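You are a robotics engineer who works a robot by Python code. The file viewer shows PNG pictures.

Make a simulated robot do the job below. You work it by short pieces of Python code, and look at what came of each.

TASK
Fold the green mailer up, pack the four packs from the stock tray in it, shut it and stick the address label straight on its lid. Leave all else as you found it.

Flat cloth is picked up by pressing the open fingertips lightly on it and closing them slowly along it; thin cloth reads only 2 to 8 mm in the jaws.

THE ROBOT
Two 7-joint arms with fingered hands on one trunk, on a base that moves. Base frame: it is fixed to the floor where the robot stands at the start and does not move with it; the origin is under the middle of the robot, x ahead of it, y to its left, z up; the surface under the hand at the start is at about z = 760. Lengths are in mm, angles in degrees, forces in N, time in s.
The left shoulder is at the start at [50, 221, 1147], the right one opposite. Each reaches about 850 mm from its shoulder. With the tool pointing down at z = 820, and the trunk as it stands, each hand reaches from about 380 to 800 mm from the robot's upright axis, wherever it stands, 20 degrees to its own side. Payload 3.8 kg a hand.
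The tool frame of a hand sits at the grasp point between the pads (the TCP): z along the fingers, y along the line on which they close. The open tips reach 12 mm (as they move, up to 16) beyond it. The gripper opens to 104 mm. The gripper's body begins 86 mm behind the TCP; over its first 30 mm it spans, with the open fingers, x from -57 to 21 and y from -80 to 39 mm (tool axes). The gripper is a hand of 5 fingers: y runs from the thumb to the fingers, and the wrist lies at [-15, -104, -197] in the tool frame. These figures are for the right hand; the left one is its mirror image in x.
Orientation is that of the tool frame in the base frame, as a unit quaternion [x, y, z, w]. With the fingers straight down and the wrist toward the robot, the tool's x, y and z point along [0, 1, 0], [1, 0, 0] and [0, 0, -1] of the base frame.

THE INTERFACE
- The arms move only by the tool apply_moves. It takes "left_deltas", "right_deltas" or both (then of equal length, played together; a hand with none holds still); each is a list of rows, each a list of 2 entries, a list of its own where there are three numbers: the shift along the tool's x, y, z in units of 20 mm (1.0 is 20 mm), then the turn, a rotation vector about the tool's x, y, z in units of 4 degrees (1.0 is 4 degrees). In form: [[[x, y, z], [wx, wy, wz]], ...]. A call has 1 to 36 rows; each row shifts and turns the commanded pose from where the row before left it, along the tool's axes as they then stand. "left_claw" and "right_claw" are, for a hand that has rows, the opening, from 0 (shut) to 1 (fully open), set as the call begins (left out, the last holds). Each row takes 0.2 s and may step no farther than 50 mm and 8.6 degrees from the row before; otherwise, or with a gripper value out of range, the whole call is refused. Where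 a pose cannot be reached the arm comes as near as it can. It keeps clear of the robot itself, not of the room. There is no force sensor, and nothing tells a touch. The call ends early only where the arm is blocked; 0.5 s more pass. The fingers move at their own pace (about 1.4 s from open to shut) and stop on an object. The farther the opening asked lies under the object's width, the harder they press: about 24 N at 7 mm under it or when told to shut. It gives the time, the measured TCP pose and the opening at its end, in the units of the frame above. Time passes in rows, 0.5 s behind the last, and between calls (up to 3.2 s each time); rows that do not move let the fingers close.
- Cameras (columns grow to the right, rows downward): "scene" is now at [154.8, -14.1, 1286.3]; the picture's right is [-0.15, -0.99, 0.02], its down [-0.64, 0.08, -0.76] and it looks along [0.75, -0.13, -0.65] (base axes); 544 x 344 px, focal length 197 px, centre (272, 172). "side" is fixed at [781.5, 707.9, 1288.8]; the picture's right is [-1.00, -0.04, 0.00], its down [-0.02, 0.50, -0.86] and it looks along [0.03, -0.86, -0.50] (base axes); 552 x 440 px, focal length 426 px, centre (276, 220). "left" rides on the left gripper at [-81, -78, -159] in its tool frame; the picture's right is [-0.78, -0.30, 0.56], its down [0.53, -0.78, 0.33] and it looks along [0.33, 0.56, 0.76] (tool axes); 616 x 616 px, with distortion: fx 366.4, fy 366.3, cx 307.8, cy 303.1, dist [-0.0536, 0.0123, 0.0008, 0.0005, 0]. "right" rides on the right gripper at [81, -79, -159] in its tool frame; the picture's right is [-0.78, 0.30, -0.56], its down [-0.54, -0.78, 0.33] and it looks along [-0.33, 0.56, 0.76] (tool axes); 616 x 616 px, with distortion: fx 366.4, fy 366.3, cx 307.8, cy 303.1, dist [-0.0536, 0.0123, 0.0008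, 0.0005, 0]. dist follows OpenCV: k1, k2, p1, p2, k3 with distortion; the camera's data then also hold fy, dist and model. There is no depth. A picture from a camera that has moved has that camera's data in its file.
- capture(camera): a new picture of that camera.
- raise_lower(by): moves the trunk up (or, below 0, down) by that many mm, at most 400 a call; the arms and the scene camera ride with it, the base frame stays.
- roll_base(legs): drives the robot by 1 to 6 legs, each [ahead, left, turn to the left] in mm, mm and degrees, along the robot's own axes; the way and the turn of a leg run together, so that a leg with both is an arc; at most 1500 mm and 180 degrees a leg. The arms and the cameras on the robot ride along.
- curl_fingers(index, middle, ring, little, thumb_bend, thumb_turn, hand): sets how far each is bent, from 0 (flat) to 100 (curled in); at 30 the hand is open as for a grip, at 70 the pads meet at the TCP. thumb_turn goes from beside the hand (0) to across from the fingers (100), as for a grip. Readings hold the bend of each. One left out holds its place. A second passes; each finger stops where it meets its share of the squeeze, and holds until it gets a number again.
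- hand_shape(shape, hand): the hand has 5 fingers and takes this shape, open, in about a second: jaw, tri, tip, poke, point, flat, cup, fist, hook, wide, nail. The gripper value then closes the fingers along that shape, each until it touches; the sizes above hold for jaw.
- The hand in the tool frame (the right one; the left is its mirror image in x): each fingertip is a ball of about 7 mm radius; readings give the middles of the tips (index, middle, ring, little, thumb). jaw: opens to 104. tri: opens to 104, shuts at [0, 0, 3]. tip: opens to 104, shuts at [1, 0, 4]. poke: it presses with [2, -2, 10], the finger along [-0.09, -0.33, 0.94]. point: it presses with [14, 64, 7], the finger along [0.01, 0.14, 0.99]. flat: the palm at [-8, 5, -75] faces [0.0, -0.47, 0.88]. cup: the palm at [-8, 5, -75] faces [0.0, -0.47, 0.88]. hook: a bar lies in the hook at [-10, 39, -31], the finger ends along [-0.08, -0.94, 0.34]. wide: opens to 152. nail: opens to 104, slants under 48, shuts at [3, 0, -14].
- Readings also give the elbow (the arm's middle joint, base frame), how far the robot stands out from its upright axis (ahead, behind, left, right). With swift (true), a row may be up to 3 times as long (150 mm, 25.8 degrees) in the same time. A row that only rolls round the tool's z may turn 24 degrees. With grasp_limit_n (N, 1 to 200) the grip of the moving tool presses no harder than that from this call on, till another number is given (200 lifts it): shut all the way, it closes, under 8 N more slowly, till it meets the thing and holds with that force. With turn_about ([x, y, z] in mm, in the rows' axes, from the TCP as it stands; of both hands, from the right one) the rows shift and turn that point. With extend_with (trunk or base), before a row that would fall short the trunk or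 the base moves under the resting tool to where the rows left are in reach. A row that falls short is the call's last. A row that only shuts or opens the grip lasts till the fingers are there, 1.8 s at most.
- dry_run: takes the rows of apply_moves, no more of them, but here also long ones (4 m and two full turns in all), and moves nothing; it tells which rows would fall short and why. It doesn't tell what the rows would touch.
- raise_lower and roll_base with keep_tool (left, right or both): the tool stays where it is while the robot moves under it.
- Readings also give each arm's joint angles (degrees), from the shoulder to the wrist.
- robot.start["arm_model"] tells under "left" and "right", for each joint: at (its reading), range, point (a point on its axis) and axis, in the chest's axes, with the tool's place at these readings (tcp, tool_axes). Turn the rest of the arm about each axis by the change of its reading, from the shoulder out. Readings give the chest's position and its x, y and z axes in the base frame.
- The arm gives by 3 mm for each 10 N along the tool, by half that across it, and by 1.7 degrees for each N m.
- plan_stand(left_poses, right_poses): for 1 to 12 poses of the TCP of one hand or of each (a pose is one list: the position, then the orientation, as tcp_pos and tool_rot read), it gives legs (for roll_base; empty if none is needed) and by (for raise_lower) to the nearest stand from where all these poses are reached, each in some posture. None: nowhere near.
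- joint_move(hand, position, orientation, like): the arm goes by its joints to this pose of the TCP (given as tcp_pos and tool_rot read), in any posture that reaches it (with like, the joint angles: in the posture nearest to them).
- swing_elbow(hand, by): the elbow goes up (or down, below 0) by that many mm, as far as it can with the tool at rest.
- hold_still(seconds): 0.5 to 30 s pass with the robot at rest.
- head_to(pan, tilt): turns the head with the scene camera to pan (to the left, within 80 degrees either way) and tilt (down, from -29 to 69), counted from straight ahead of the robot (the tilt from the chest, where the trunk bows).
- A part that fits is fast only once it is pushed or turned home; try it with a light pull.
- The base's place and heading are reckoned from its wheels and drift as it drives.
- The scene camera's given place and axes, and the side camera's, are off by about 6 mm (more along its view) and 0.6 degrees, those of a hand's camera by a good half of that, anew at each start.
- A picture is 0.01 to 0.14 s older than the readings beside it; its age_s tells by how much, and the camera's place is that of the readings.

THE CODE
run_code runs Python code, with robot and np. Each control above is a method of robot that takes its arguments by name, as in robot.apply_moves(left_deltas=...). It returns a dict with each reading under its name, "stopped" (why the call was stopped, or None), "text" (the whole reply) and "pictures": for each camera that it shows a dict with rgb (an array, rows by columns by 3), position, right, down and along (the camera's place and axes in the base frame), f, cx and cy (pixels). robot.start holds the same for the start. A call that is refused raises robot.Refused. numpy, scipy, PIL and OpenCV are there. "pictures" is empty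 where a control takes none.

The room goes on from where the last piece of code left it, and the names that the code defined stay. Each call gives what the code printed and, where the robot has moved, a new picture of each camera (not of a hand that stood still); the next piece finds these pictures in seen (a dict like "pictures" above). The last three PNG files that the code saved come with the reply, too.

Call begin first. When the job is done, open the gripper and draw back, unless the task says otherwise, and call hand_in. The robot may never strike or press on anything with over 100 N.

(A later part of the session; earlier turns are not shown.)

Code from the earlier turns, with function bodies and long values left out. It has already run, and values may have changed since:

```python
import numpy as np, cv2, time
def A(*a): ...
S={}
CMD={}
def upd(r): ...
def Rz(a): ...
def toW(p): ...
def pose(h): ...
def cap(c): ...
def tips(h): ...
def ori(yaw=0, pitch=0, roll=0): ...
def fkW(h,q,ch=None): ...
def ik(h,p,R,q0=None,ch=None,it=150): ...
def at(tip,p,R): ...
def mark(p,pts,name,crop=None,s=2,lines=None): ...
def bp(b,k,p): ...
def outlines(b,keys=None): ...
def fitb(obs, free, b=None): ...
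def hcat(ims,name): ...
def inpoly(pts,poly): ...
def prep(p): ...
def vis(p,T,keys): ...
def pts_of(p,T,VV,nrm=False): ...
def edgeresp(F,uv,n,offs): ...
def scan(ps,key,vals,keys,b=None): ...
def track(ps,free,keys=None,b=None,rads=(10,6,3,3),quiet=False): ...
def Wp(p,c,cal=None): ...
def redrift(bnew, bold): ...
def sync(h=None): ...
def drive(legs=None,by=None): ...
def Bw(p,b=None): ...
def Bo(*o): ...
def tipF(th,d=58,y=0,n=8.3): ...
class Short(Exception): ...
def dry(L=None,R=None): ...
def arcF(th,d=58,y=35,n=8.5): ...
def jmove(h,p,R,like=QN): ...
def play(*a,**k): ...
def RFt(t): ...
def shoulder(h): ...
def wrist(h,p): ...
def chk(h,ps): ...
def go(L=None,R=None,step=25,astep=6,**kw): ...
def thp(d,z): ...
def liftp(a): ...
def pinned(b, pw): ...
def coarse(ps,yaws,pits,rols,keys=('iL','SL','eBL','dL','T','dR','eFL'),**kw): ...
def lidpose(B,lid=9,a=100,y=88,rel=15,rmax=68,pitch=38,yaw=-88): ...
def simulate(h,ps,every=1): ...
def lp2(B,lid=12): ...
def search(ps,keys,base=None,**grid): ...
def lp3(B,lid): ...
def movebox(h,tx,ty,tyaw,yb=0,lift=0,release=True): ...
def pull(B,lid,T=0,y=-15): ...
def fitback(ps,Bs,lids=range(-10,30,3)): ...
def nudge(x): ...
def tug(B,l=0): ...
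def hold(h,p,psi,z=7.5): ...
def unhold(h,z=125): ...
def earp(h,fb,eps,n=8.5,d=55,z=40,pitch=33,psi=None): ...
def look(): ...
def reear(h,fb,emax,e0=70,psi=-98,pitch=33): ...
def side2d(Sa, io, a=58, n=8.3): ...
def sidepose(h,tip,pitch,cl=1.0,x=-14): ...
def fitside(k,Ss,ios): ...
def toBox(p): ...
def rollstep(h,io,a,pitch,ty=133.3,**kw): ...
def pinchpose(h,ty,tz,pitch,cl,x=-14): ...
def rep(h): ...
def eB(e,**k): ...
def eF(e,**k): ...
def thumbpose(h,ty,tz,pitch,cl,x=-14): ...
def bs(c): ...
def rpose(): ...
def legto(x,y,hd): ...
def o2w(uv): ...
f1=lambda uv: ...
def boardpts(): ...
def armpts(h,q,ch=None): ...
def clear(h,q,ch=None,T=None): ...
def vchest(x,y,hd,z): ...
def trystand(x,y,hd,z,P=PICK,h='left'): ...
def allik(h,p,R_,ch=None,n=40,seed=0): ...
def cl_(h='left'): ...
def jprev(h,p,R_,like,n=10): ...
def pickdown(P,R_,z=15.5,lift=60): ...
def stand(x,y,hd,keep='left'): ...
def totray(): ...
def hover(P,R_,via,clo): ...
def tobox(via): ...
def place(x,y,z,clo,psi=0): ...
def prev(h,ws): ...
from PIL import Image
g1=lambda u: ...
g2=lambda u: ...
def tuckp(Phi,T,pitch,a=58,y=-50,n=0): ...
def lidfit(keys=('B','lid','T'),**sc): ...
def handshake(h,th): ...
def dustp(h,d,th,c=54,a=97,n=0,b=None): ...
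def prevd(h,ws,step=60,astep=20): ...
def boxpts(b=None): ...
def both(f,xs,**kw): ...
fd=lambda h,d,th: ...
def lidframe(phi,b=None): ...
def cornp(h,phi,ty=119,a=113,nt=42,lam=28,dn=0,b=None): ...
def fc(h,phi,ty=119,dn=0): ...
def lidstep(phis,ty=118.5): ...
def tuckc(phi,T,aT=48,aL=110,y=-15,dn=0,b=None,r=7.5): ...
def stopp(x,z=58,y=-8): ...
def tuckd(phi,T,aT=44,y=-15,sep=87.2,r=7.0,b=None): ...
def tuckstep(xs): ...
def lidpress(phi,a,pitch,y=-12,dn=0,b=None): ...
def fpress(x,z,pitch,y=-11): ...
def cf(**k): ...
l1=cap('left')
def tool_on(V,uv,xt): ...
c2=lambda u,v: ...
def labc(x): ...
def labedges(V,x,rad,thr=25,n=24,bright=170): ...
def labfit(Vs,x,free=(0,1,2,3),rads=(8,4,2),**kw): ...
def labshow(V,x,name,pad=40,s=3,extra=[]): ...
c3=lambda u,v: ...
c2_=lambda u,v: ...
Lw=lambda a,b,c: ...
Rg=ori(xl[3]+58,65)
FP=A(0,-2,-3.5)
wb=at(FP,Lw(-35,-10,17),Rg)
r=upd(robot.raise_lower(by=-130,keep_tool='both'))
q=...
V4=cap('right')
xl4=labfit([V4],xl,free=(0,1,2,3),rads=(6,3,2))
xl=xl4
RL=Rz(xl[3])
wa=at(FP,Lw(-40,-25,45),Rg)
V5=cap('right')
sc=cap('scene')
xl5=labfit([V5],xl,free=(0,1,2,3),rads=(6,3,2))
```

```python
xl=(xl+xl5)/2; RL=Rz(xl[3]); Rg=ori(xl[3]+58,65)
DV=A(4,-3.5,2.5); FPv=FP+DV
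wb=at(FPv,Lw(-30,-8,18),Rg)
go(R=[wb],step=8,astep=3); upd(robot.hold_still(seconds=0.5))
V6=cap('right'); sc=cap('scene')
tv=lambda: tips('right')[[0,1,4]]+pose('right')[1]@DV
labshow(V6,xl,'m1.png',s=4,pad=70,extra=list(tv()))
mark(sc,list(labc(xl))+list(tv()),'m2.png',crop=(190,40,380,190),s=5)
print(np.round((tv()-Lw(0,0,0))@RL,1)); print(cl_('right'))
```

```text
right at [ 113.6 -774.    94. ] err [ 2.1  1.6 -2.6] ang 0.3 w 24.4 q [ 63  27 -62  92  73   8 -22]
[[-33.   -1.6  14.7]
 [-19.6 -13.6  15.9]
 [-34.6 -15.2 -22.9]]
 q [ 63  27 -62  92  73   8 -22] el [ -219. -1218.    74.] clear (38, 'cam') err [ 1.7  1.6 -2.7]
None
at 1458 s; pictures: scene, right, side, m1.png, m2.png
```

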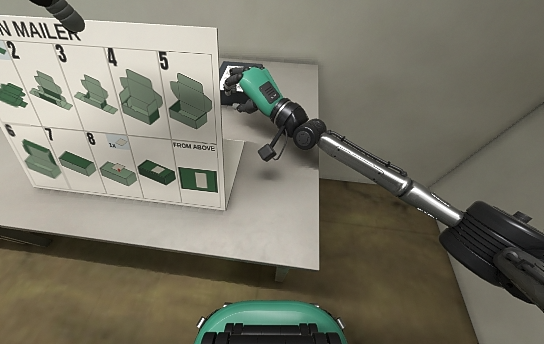

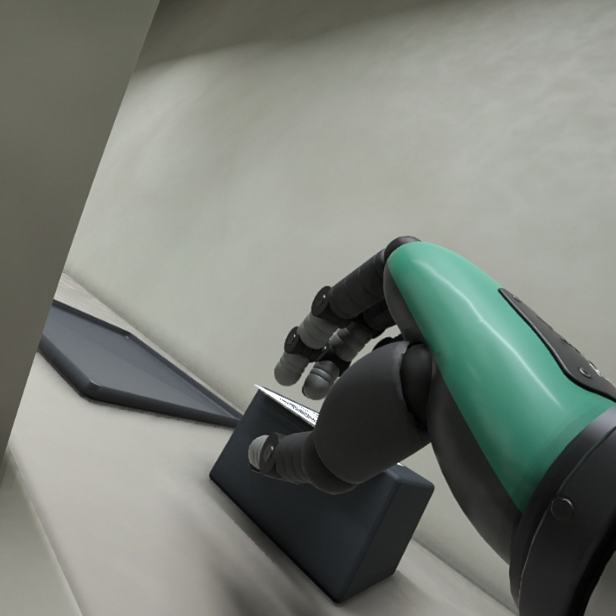

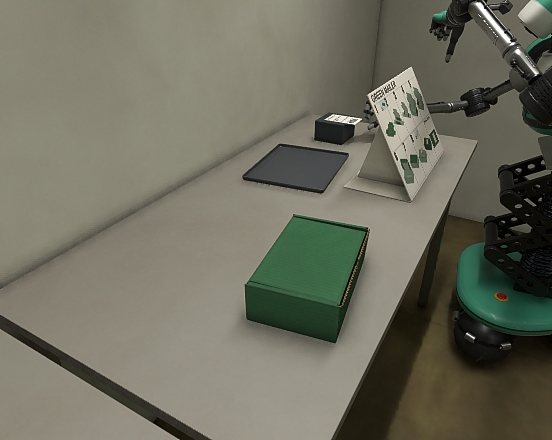

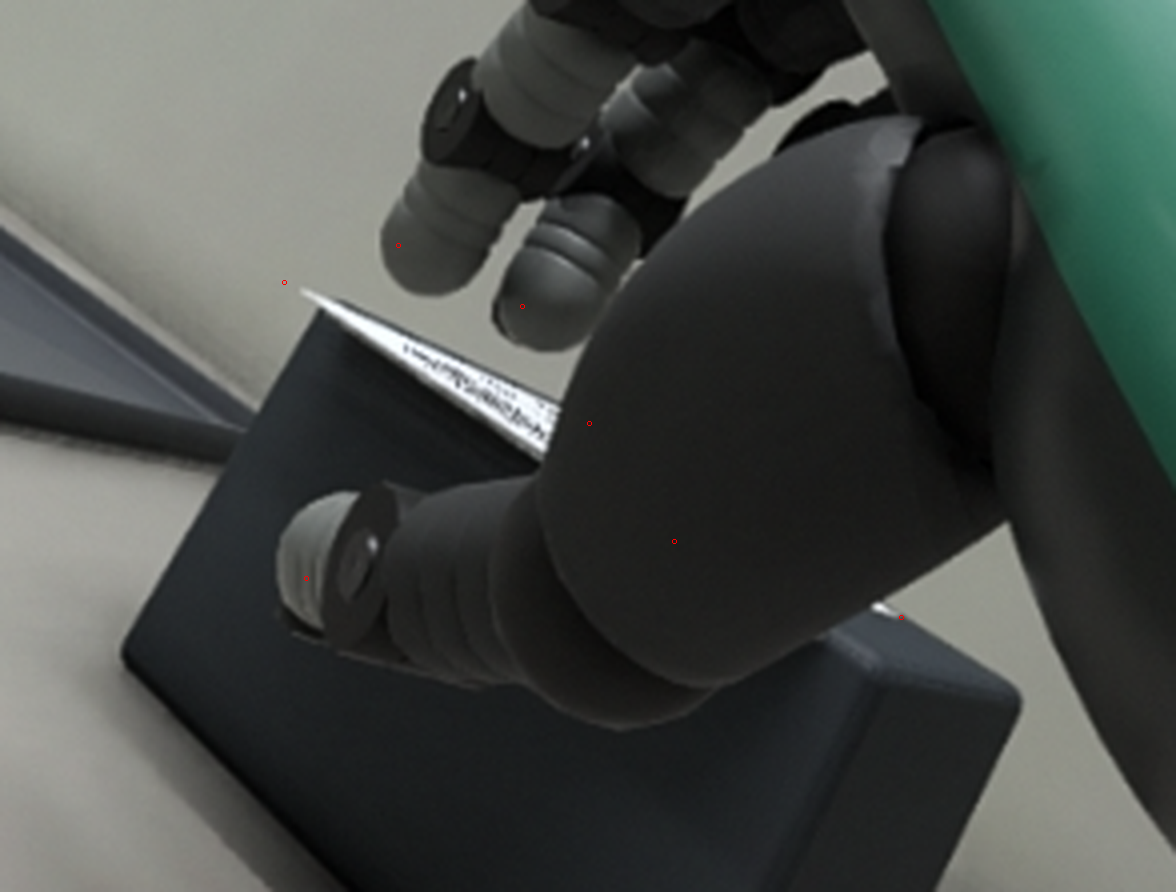

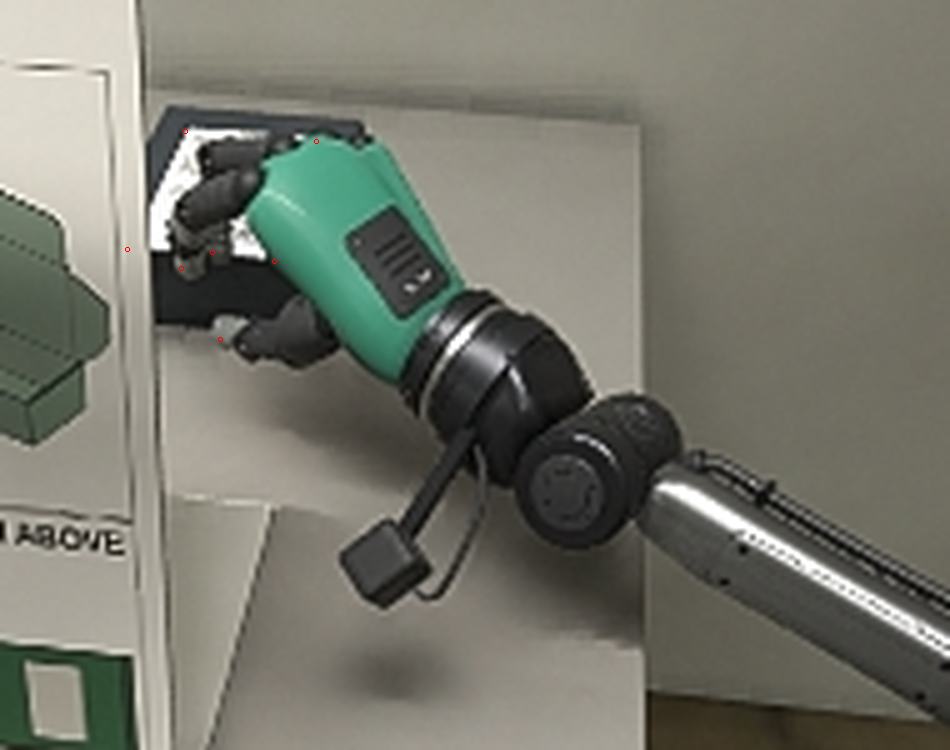

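```python
DV=A(2,-2.2,1.3); FPv=FP+DV
rel=lambda: np.round((tv()-Lw(0,0,0))@RL,1)
wc=at(FPv,Lw(-5,-9,20),Rg); wd=at(FPv,Lw(11,-9,19),Rg)
go(R=[wc,wd],step=5,astep=3); upd(robot.hold_still(seconds=0.5))
V7=cap('right'); sc=cap('scene')
labshow(V7,xl,'m1.png',s=4,pad=70,extra=list(tv()))
mark(sc,list(labc(xl))+list(tv()),'m2.png',crop=(200,45,310,135),s=8)
print(rel()); cl_('right')
```

```text
right at [ 150.3 -777.1   93.9] err [-0.6  2.  -2. ] ang 0.4 w 24.4 q [ 75  26 -73  82  67  15  -6]
[[  5.9  -2.3  15.9]
 [ 19.3 -14.2  17.1]
 [  4.3 -15.9 -21.7]]
 q [ 75  26 -73  82  67  15  -6] el [ -183. -1213.   115.] clear (39, 'cam') err [-0.4  2.2 -2.5]
at 1461 s; pictures: scene, right, side, m1.png, m2.png
```

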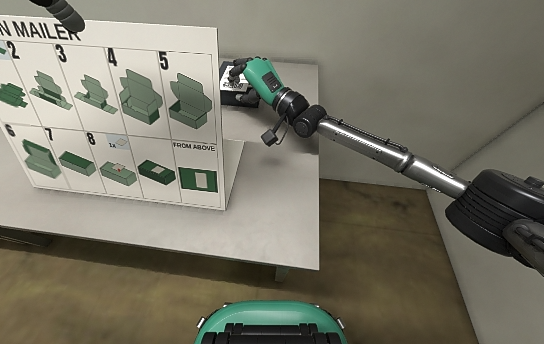

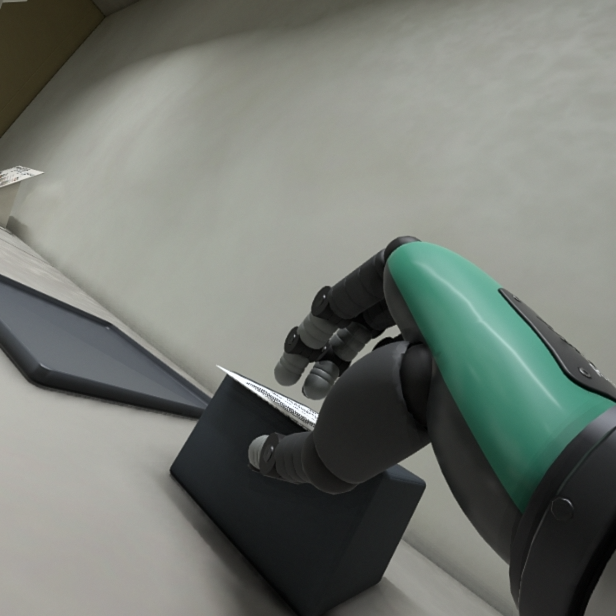

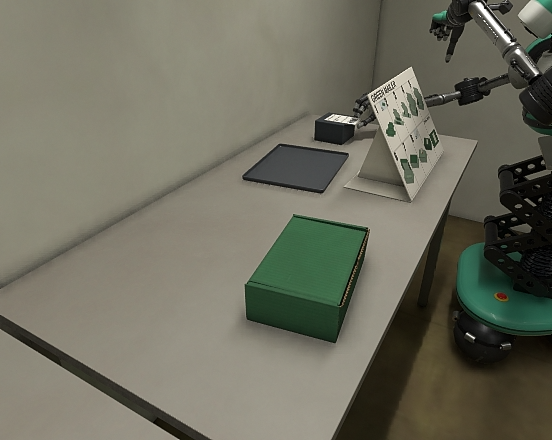

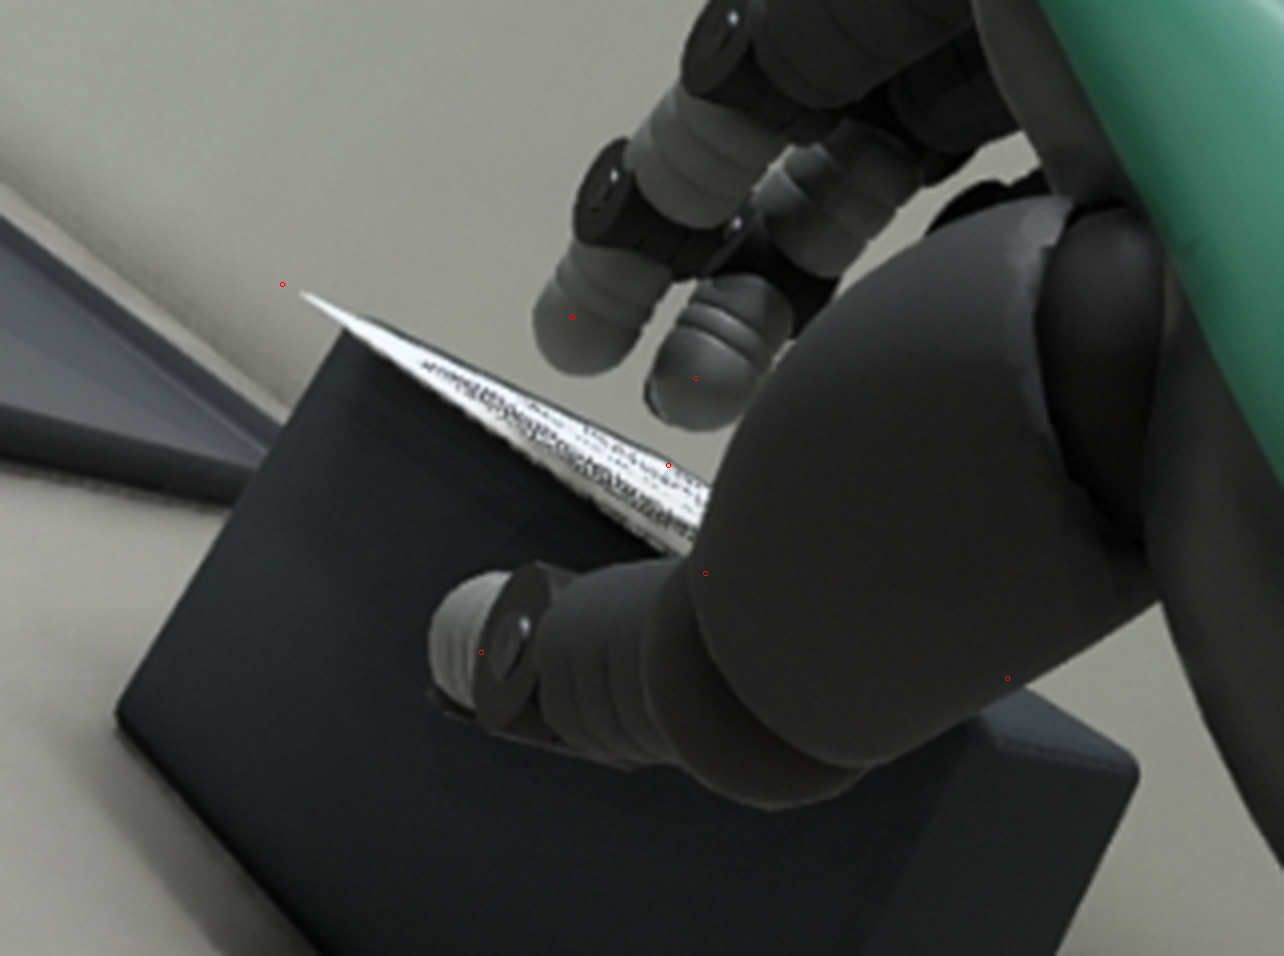

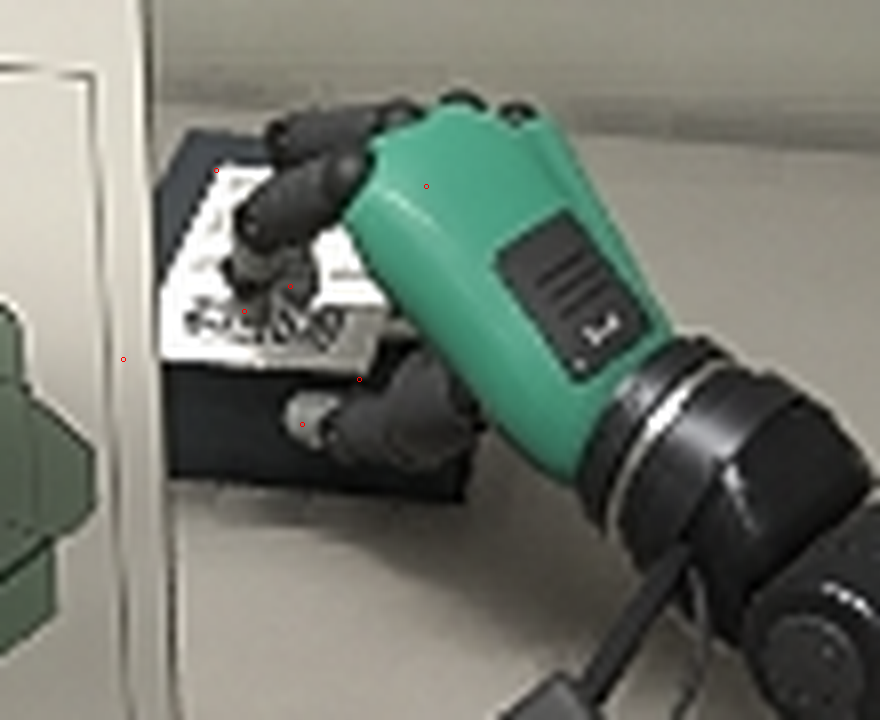

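```python
we=at(FPv,Lw(13,-9,11.5),Rg)
go(R=[we],step=3,astep=3); upd(robot.hold_still(seconds=0.5)); print(rel())
cf(thumb_bend=57)
V8=cap('right'); sc=cap('scene')
mark(V8,list(labc(xl))+list(tv()),'m1.png',crop=(190,310,390,490),s=5)
mark(sc,list(labc(xl))+list(tv()),'m2.png',crop=(200,45,310,135),s=8)
print(rel()); cl_('right')
```

```text
right at [ 153.6 -778.    86.7] err [ 0.7  1.3 -1.7] ang 0.3 w 24.4 q [ 76  26 -75  81  66  17  -4]
[[  9.   -3.    9.2]
 [ 22.4 -14.9  10.4]
 [  7.4 -16.6 -28.4]]
{'thumb_bend': 57} [74.0, 75.0, 100.0, 100.0, 58.0, 100.0] [ 6.2 -1.9 -1.9] [-11.4  -2.1  -5.2] [  0.2 -26.3   2.9]
[[  9.   -3.1   9.1]
 [ 22.4 -14.9  10.3]
 [ 10.9 -11.3 -15. ]]
 q [ 76  26 -75  81  66  17  -4] el [ -186. -1211.   117.] clear (39, 'cam') err [ 0.7  1.4 -1.8]
at 1463 s; pictures: scene, right, side, m1.png, m2.png
```

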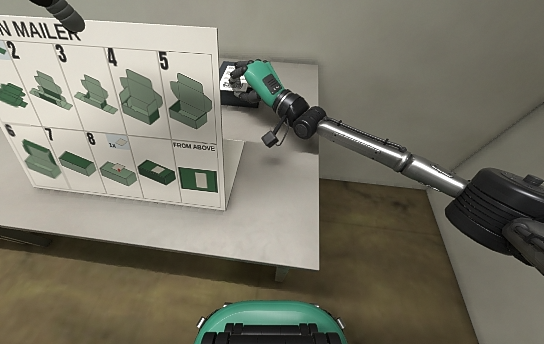

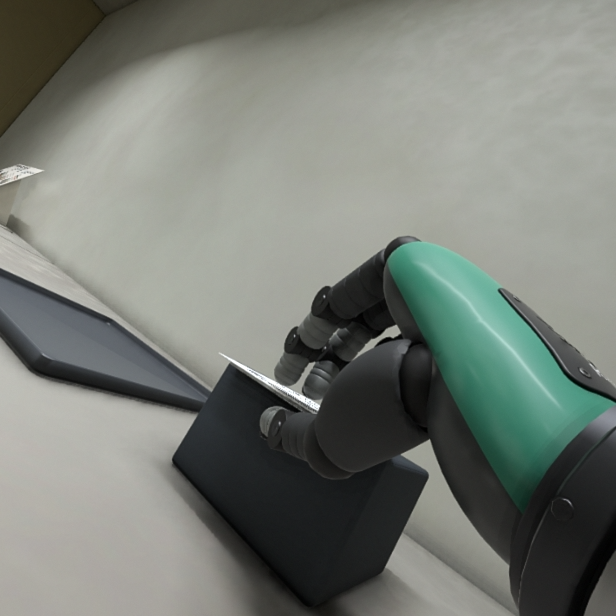

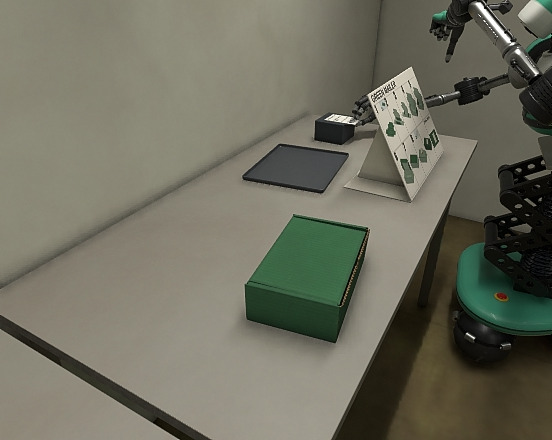

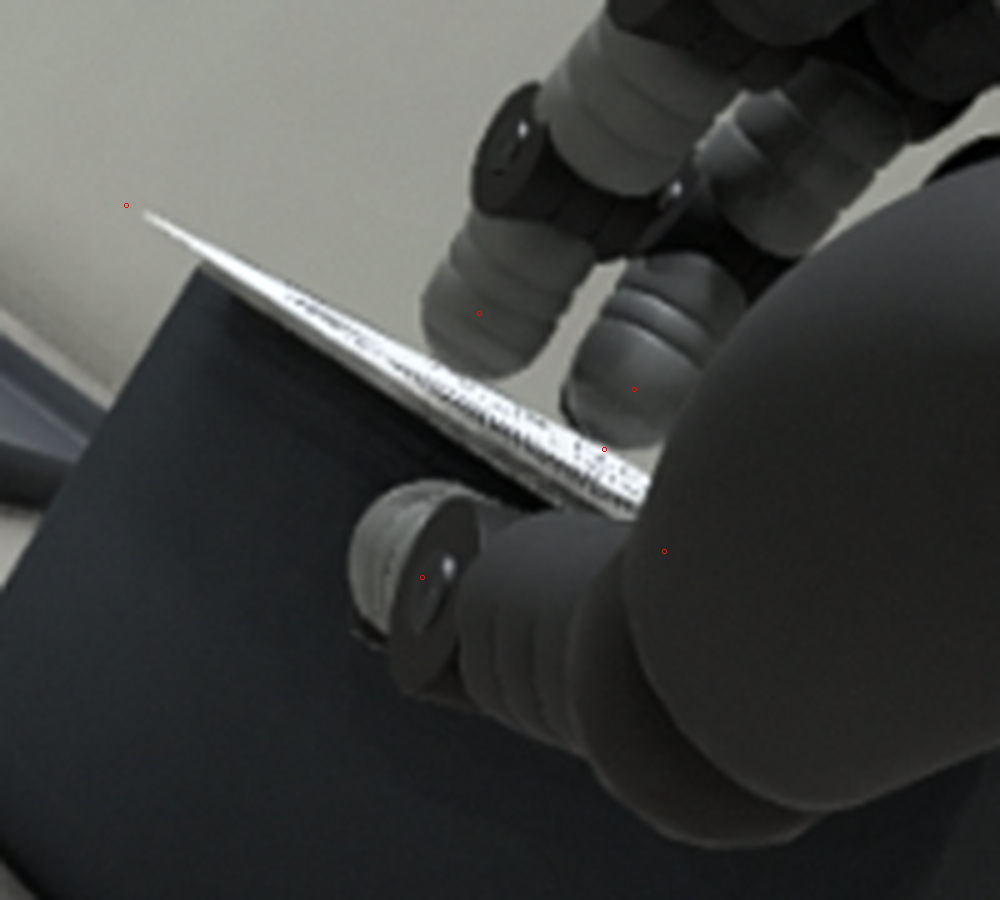

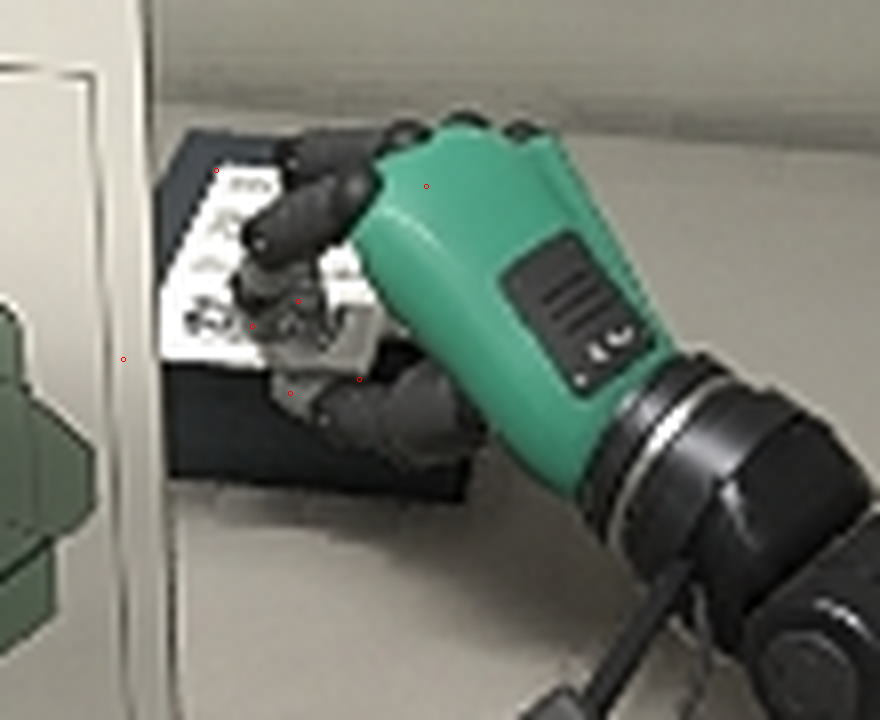

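```python
we=at(FPv,Lw(13,-9,9),Rg)
go(R=[we],step=3,astep=3); print(rel())
cf(thumb_bend=63)
V9=cap('right'); sc=cap('scene')
mark(V9,list(labc(xl))+list(tv()),'m1.png',crop=(190,310,390,490),s=5)
mark(sc,list(labc(xl))+list(tv()),'m2.png',crop=(200,45,310,135),s=8)
print(rel()); cl_('right')
```

```text
right at [ 152.5 -778.2   83.2] err [-0.4  1.1 -2.7] ang 0.4 w 10.1 q [ 75  26 -75  81  66  17  -4]
[[  8.   -3.4   5.7]
 [ 21.4 -15.3   6.9]
 [  9.9 -11.7 -18.4]]
{'thumb_bend': 63} [74.0, 75.0, 100.0, 100.0, 63.0, 100.0] [ 5.  -2.1 -3. ] [-9.4 -3.2 -4.9] [ -0.8 -18.9   4.3]
[[  8.5  -5.1   6.2]
 [ 19.6 -14.6   5.9]
 [ 13.1  -8.6 -12.1]]
 q [ 75  26 -75  81  66  17  -4] el [ -184. -1207.   115.] clear (40, 'cam') err [-0.3  0.9 -2.5]
at 1465 s; pictures: scene, right, side, m1.png, m2.png
```

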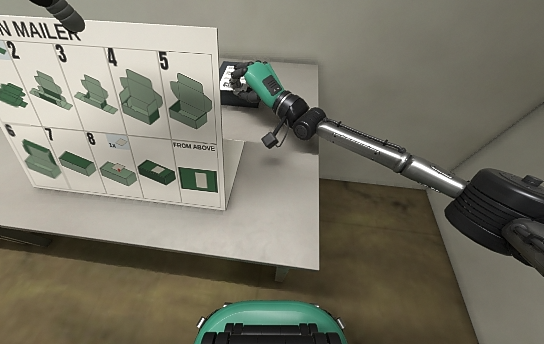

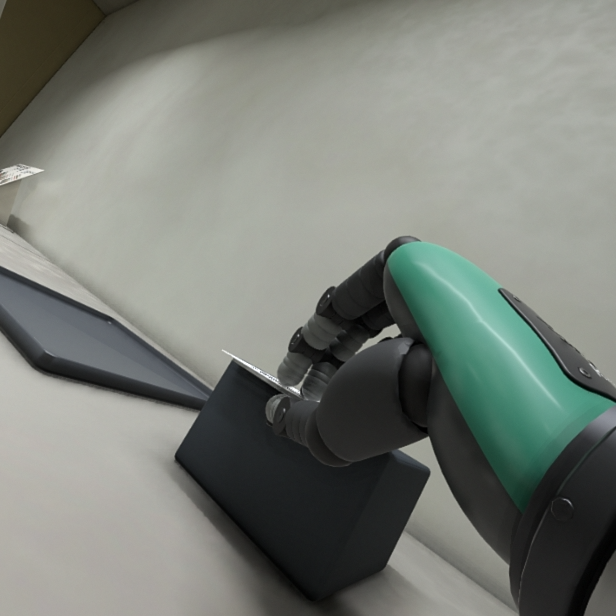

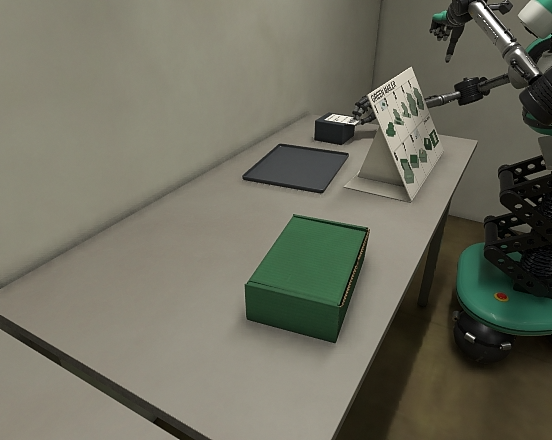

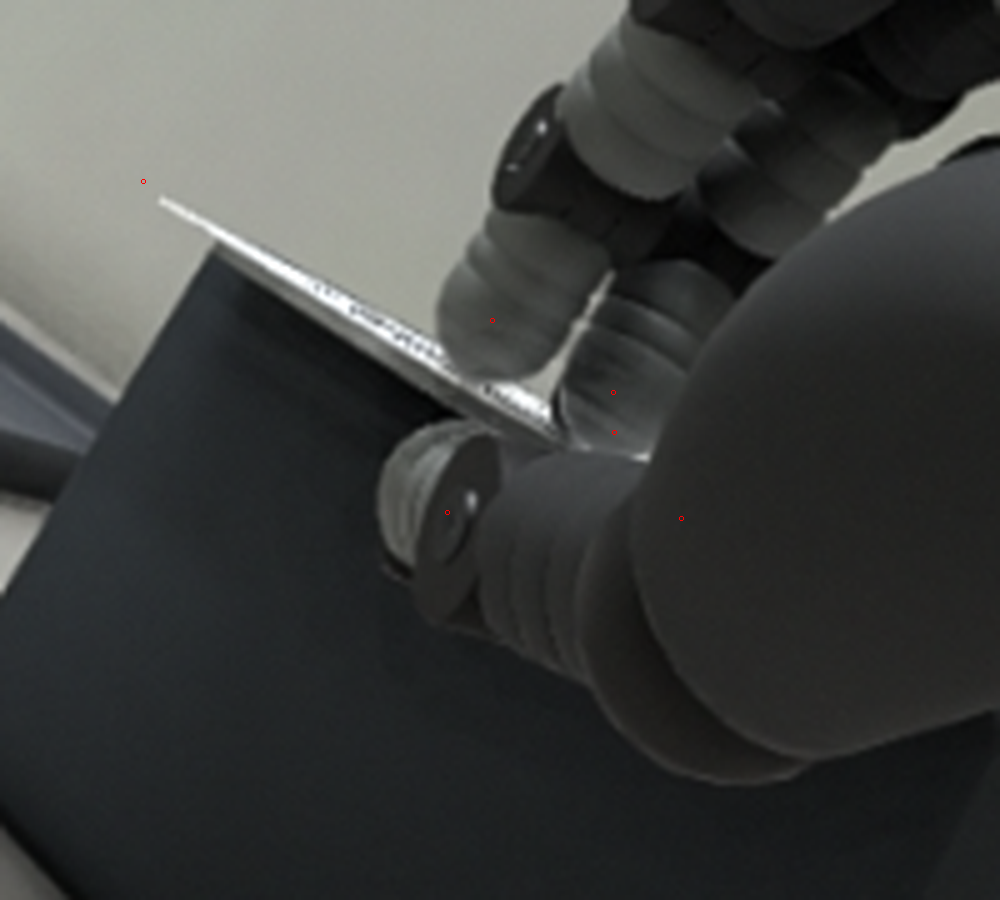

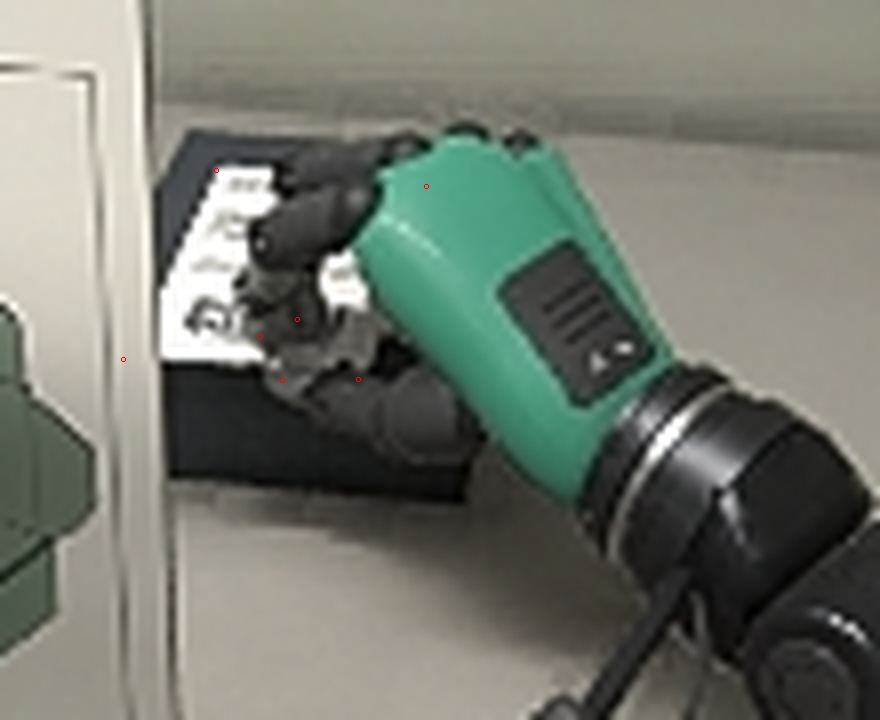

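```python
cf(thumb_bend=67); Va=cap('right')
cf(thumb_bend=71)
V9=cap('right'); sc=cap('scene')
mark(Va,[],'m0.png',crop=(190,310,390,490),s=5)
mark(V9,[],'m1.png',crop=(190,310,390,490),s=5)
mark(sc,list(labc(xl)),'m2.png',crop=(200,45,310,135),s=8)
print(rel()); cl_('right'); print(S['right_width'])
```

```text
{'thumb_bend': 67} [73.0, 74.0, 100.0, 100.0, 69.0, 100.0] [ 5.4  1.5 -1.6] [-11.    0.7  -2.6] [-0.1 -9.9  3.4]
{'thumb_bend': 71} [74.0, 74.0, 100.0, 100.0, 69.0, 100.0] [ 6.9 -1.1 -2.3] [-9.8 -1.9 -4.2] [  0.2 -11.6   3.8]
[[  7.9  -4.8   7.4]
 [ 21.  -15.4   7.4]
 [ 14.2  -7.4  -4.7]]
 q [ 75  26 -75  81  66  17  -4] el [ -182. -1212.   115.] clear (40, 'cam') err [-0.1 -0.7 -1.9]
0.0
at 1467 s; pictures: scene, right, side, m0.png, m1.png, m2.png
```

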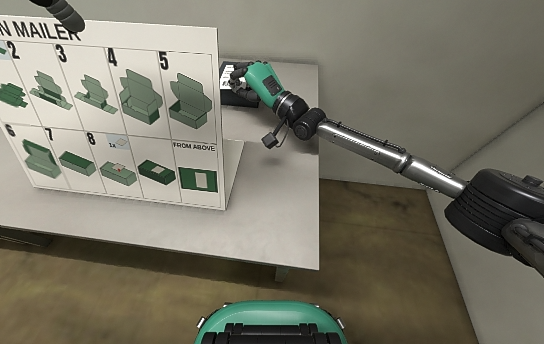

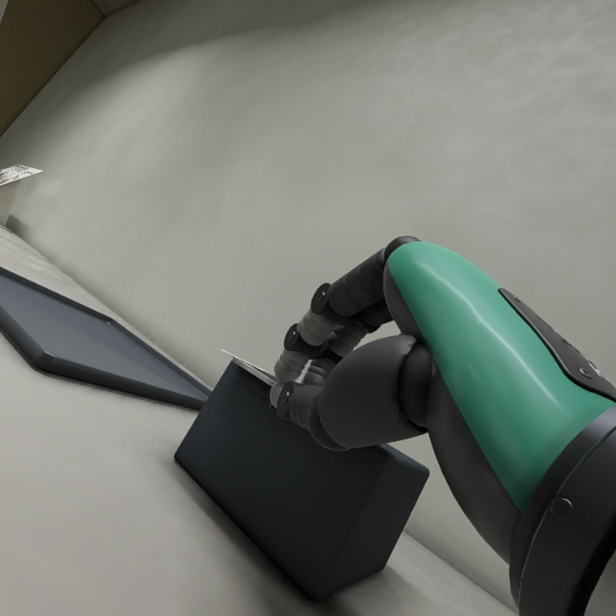

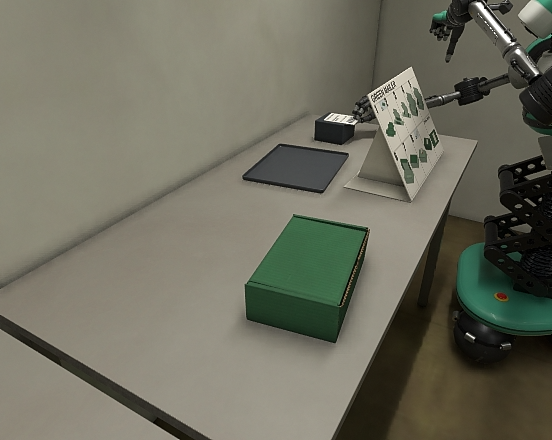

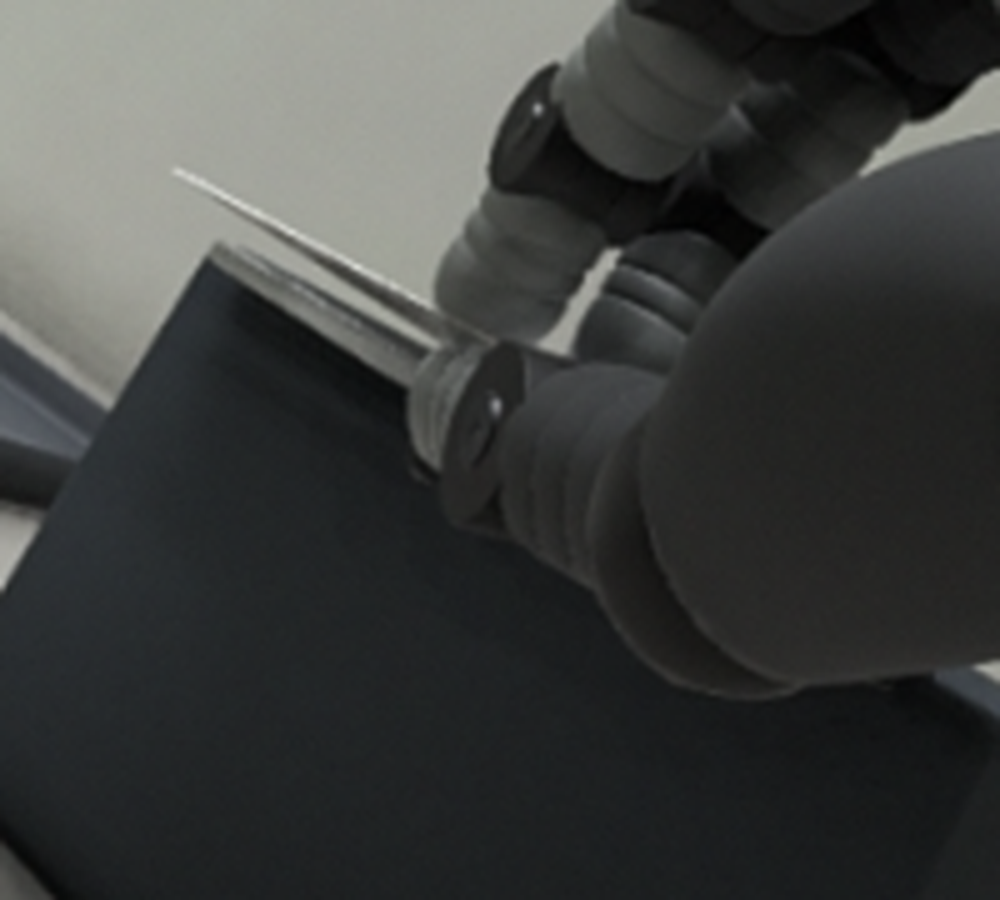

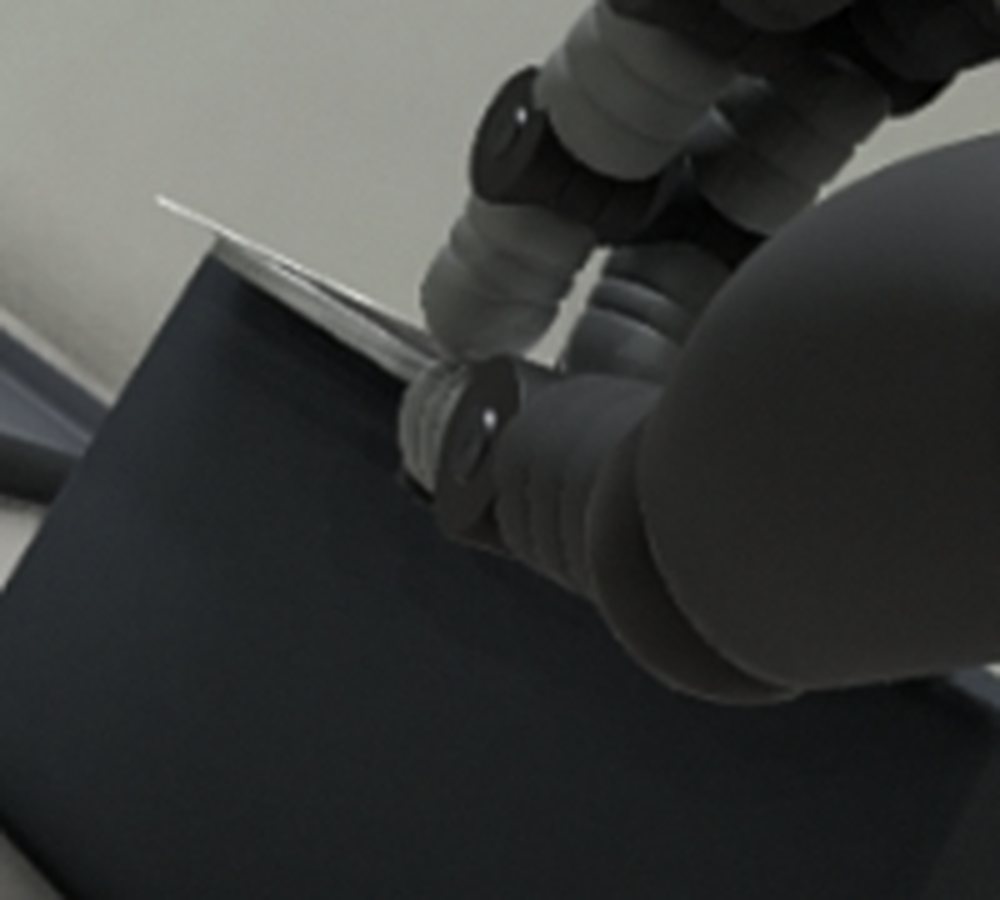

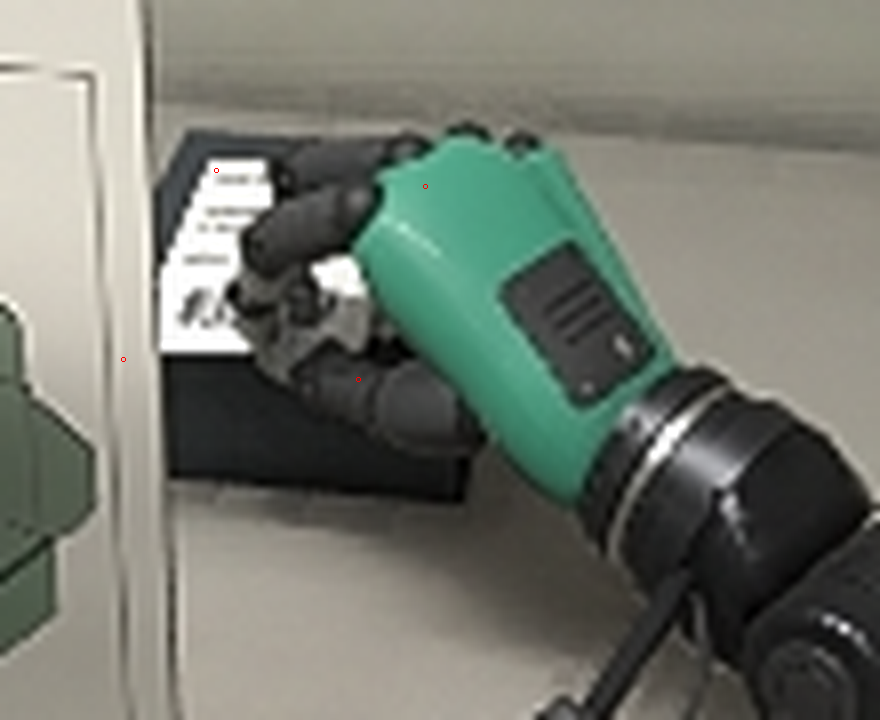

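```python
w=CMD['right']
go(R=[(w[0]+A(-2,0,10),w[1]),(w[0]+A(-5,0,35),w[1])],step=4); upd(robot.hold_still(seconds=0.5))
V9=cap('right'); sc=cap('scene'); sd=cap('side')
mark(V9,[],'m1.png',crop=(170,300,450,520),s=4)
mark(sc,list(labc(xl)),'m2.png',crop=(200,35,310,125),s=8)
mark(sd,[],'m3.png',crop=(300,80,390,150),s=10)
print(S['right_fingertips'],S['right_bend'])
```

```text
right at [ 147.9 -777.5  119.1] err [-0.   1.8 -1.8] ang 0.3 w 0.0 q [ 73  27 -68  86  69  10 -10]
[[4.3, -2.0, -1.2], [-11.3, -2.4, -4.8], [-23.4, -9.0, -62.8], [-35.7, -8.7, -66.8], [0.0, -10.3, 4.5]] [74.0, 75.0, 100.0, 100.0, 69.0, 100.0]
at 1470 s; pictures: scene, right, side, m1.png, m2.png, m3.png
```

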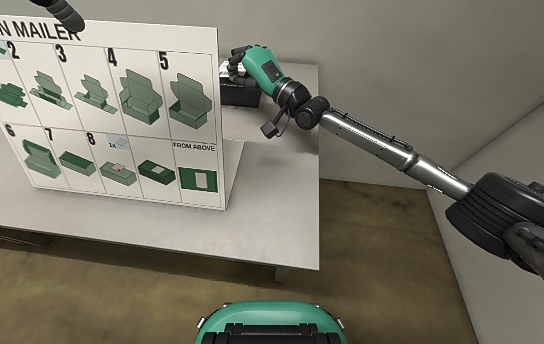

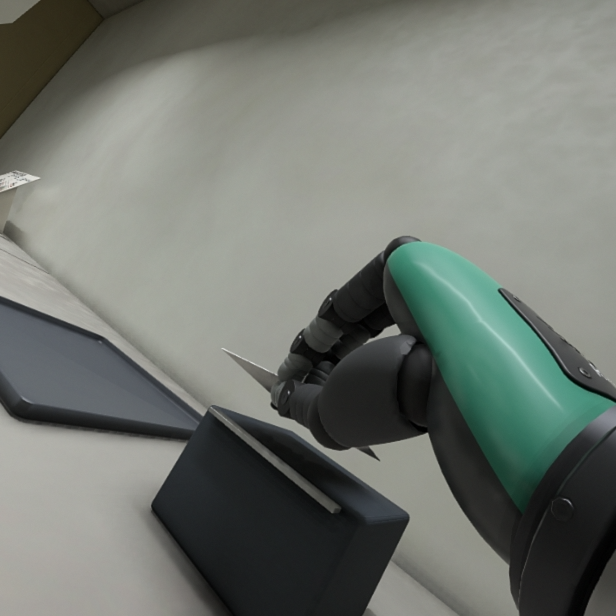

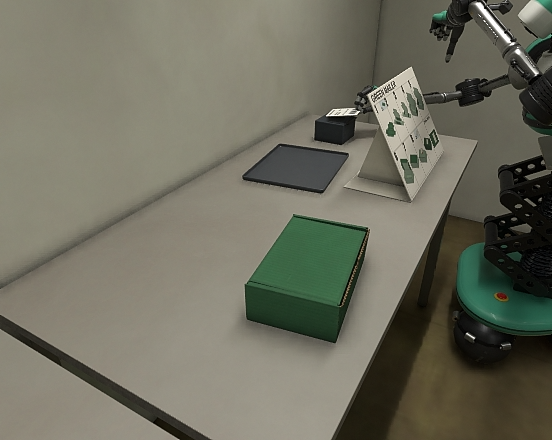

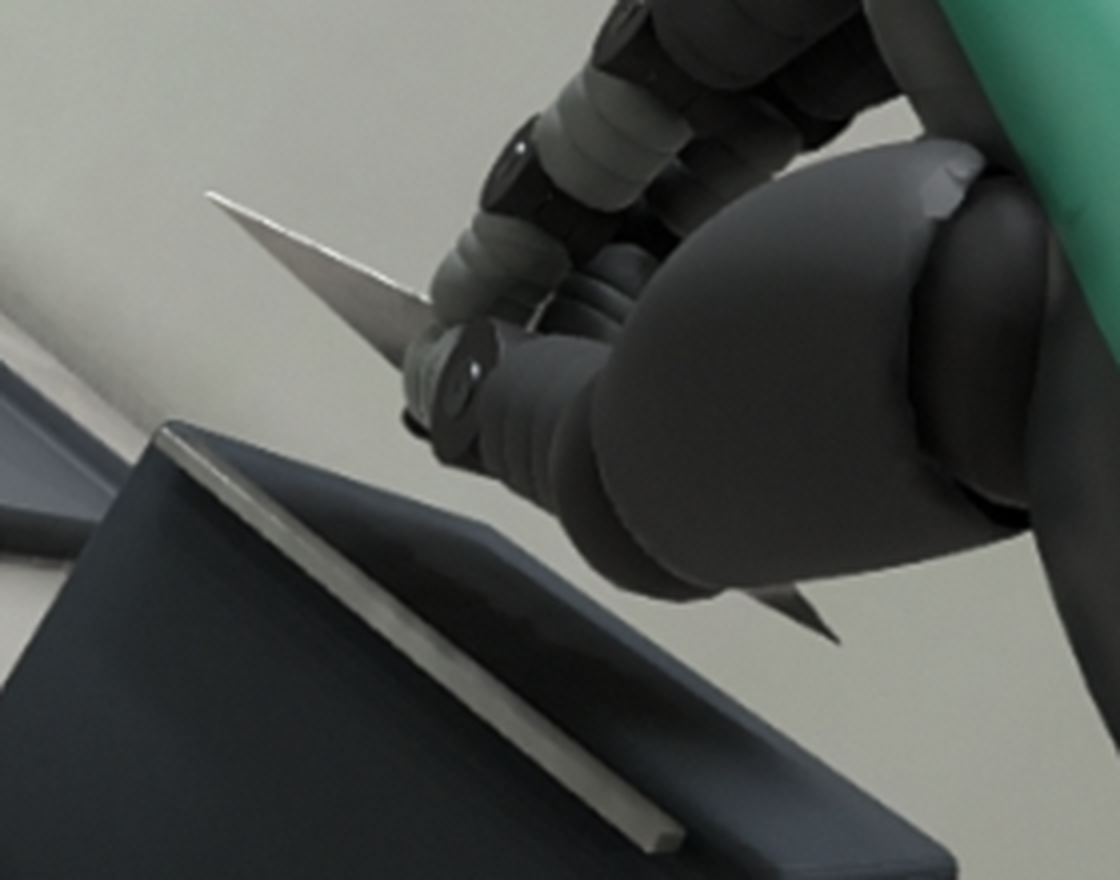

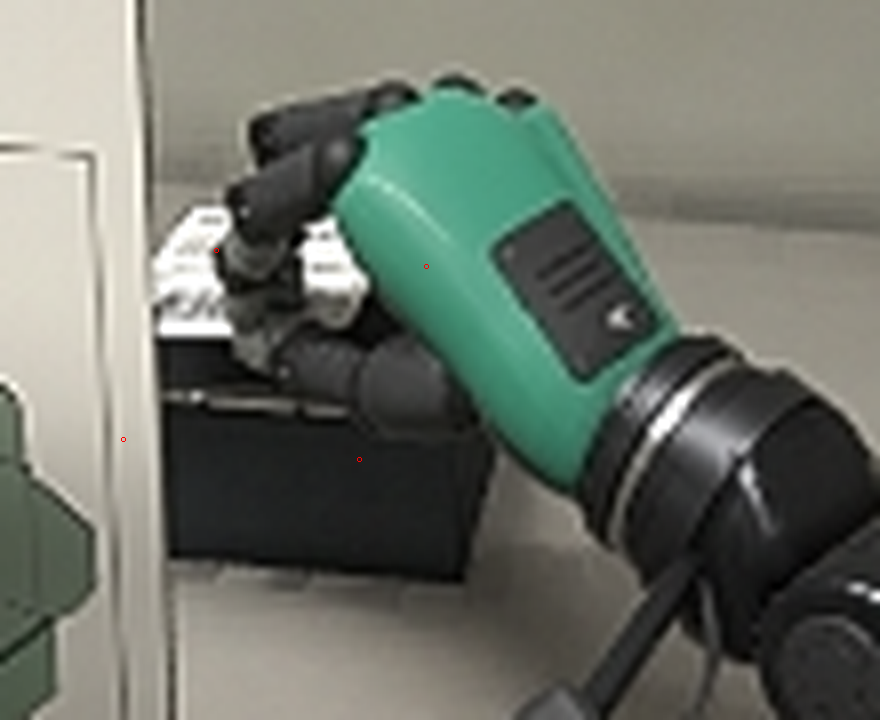

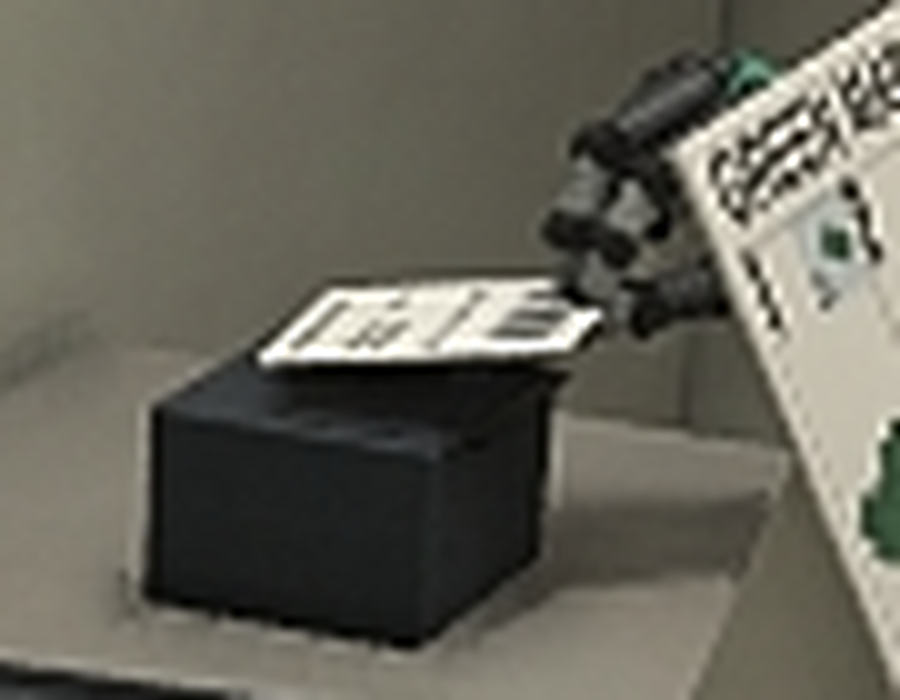

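```python
ims=[V9]
for k in range(3):
    upd(robot.hold_still(seconds=2.0)); ims.append(cap('right')); print(S['right_fingertips'][0],S['right_fingertips'][1],S['right_fingertips'][4],S['right_bend'])
W_=Image.new('RGB',(1200,900))
for k,V in enumerate(ims): W_.paste(Image.fromarray(V['rgb']).crop((200,320,400,470)).resize((600,450),Image.LANCZOS),(600*(k%2),450*(k//2)))
W_.save('m1.png')
```

```text
[4.3, -2.0, -1.2] [-11.3, -2.4, -4.8] [0.0, -10.3, 4.5] [74.0, 75.0, 100.0, 100.0, 69.0, 100.0]
[4.3, -2.0, -1.2] [-11.3, -2.4, -4.8] [0.0, -10.3, 4.5] [74.0, 75.0, 100.0, 100.0, 69.0, 100.0]
[4.3, -2.0, -1.2] [-11.3, -2.4, -4.8] [0.0, -10.3, 4.5] [74.0, 75.0, 100.0, 100.0, 69.0, 100.0]
at 1476 s; pictures: scene, side, m1.png
```

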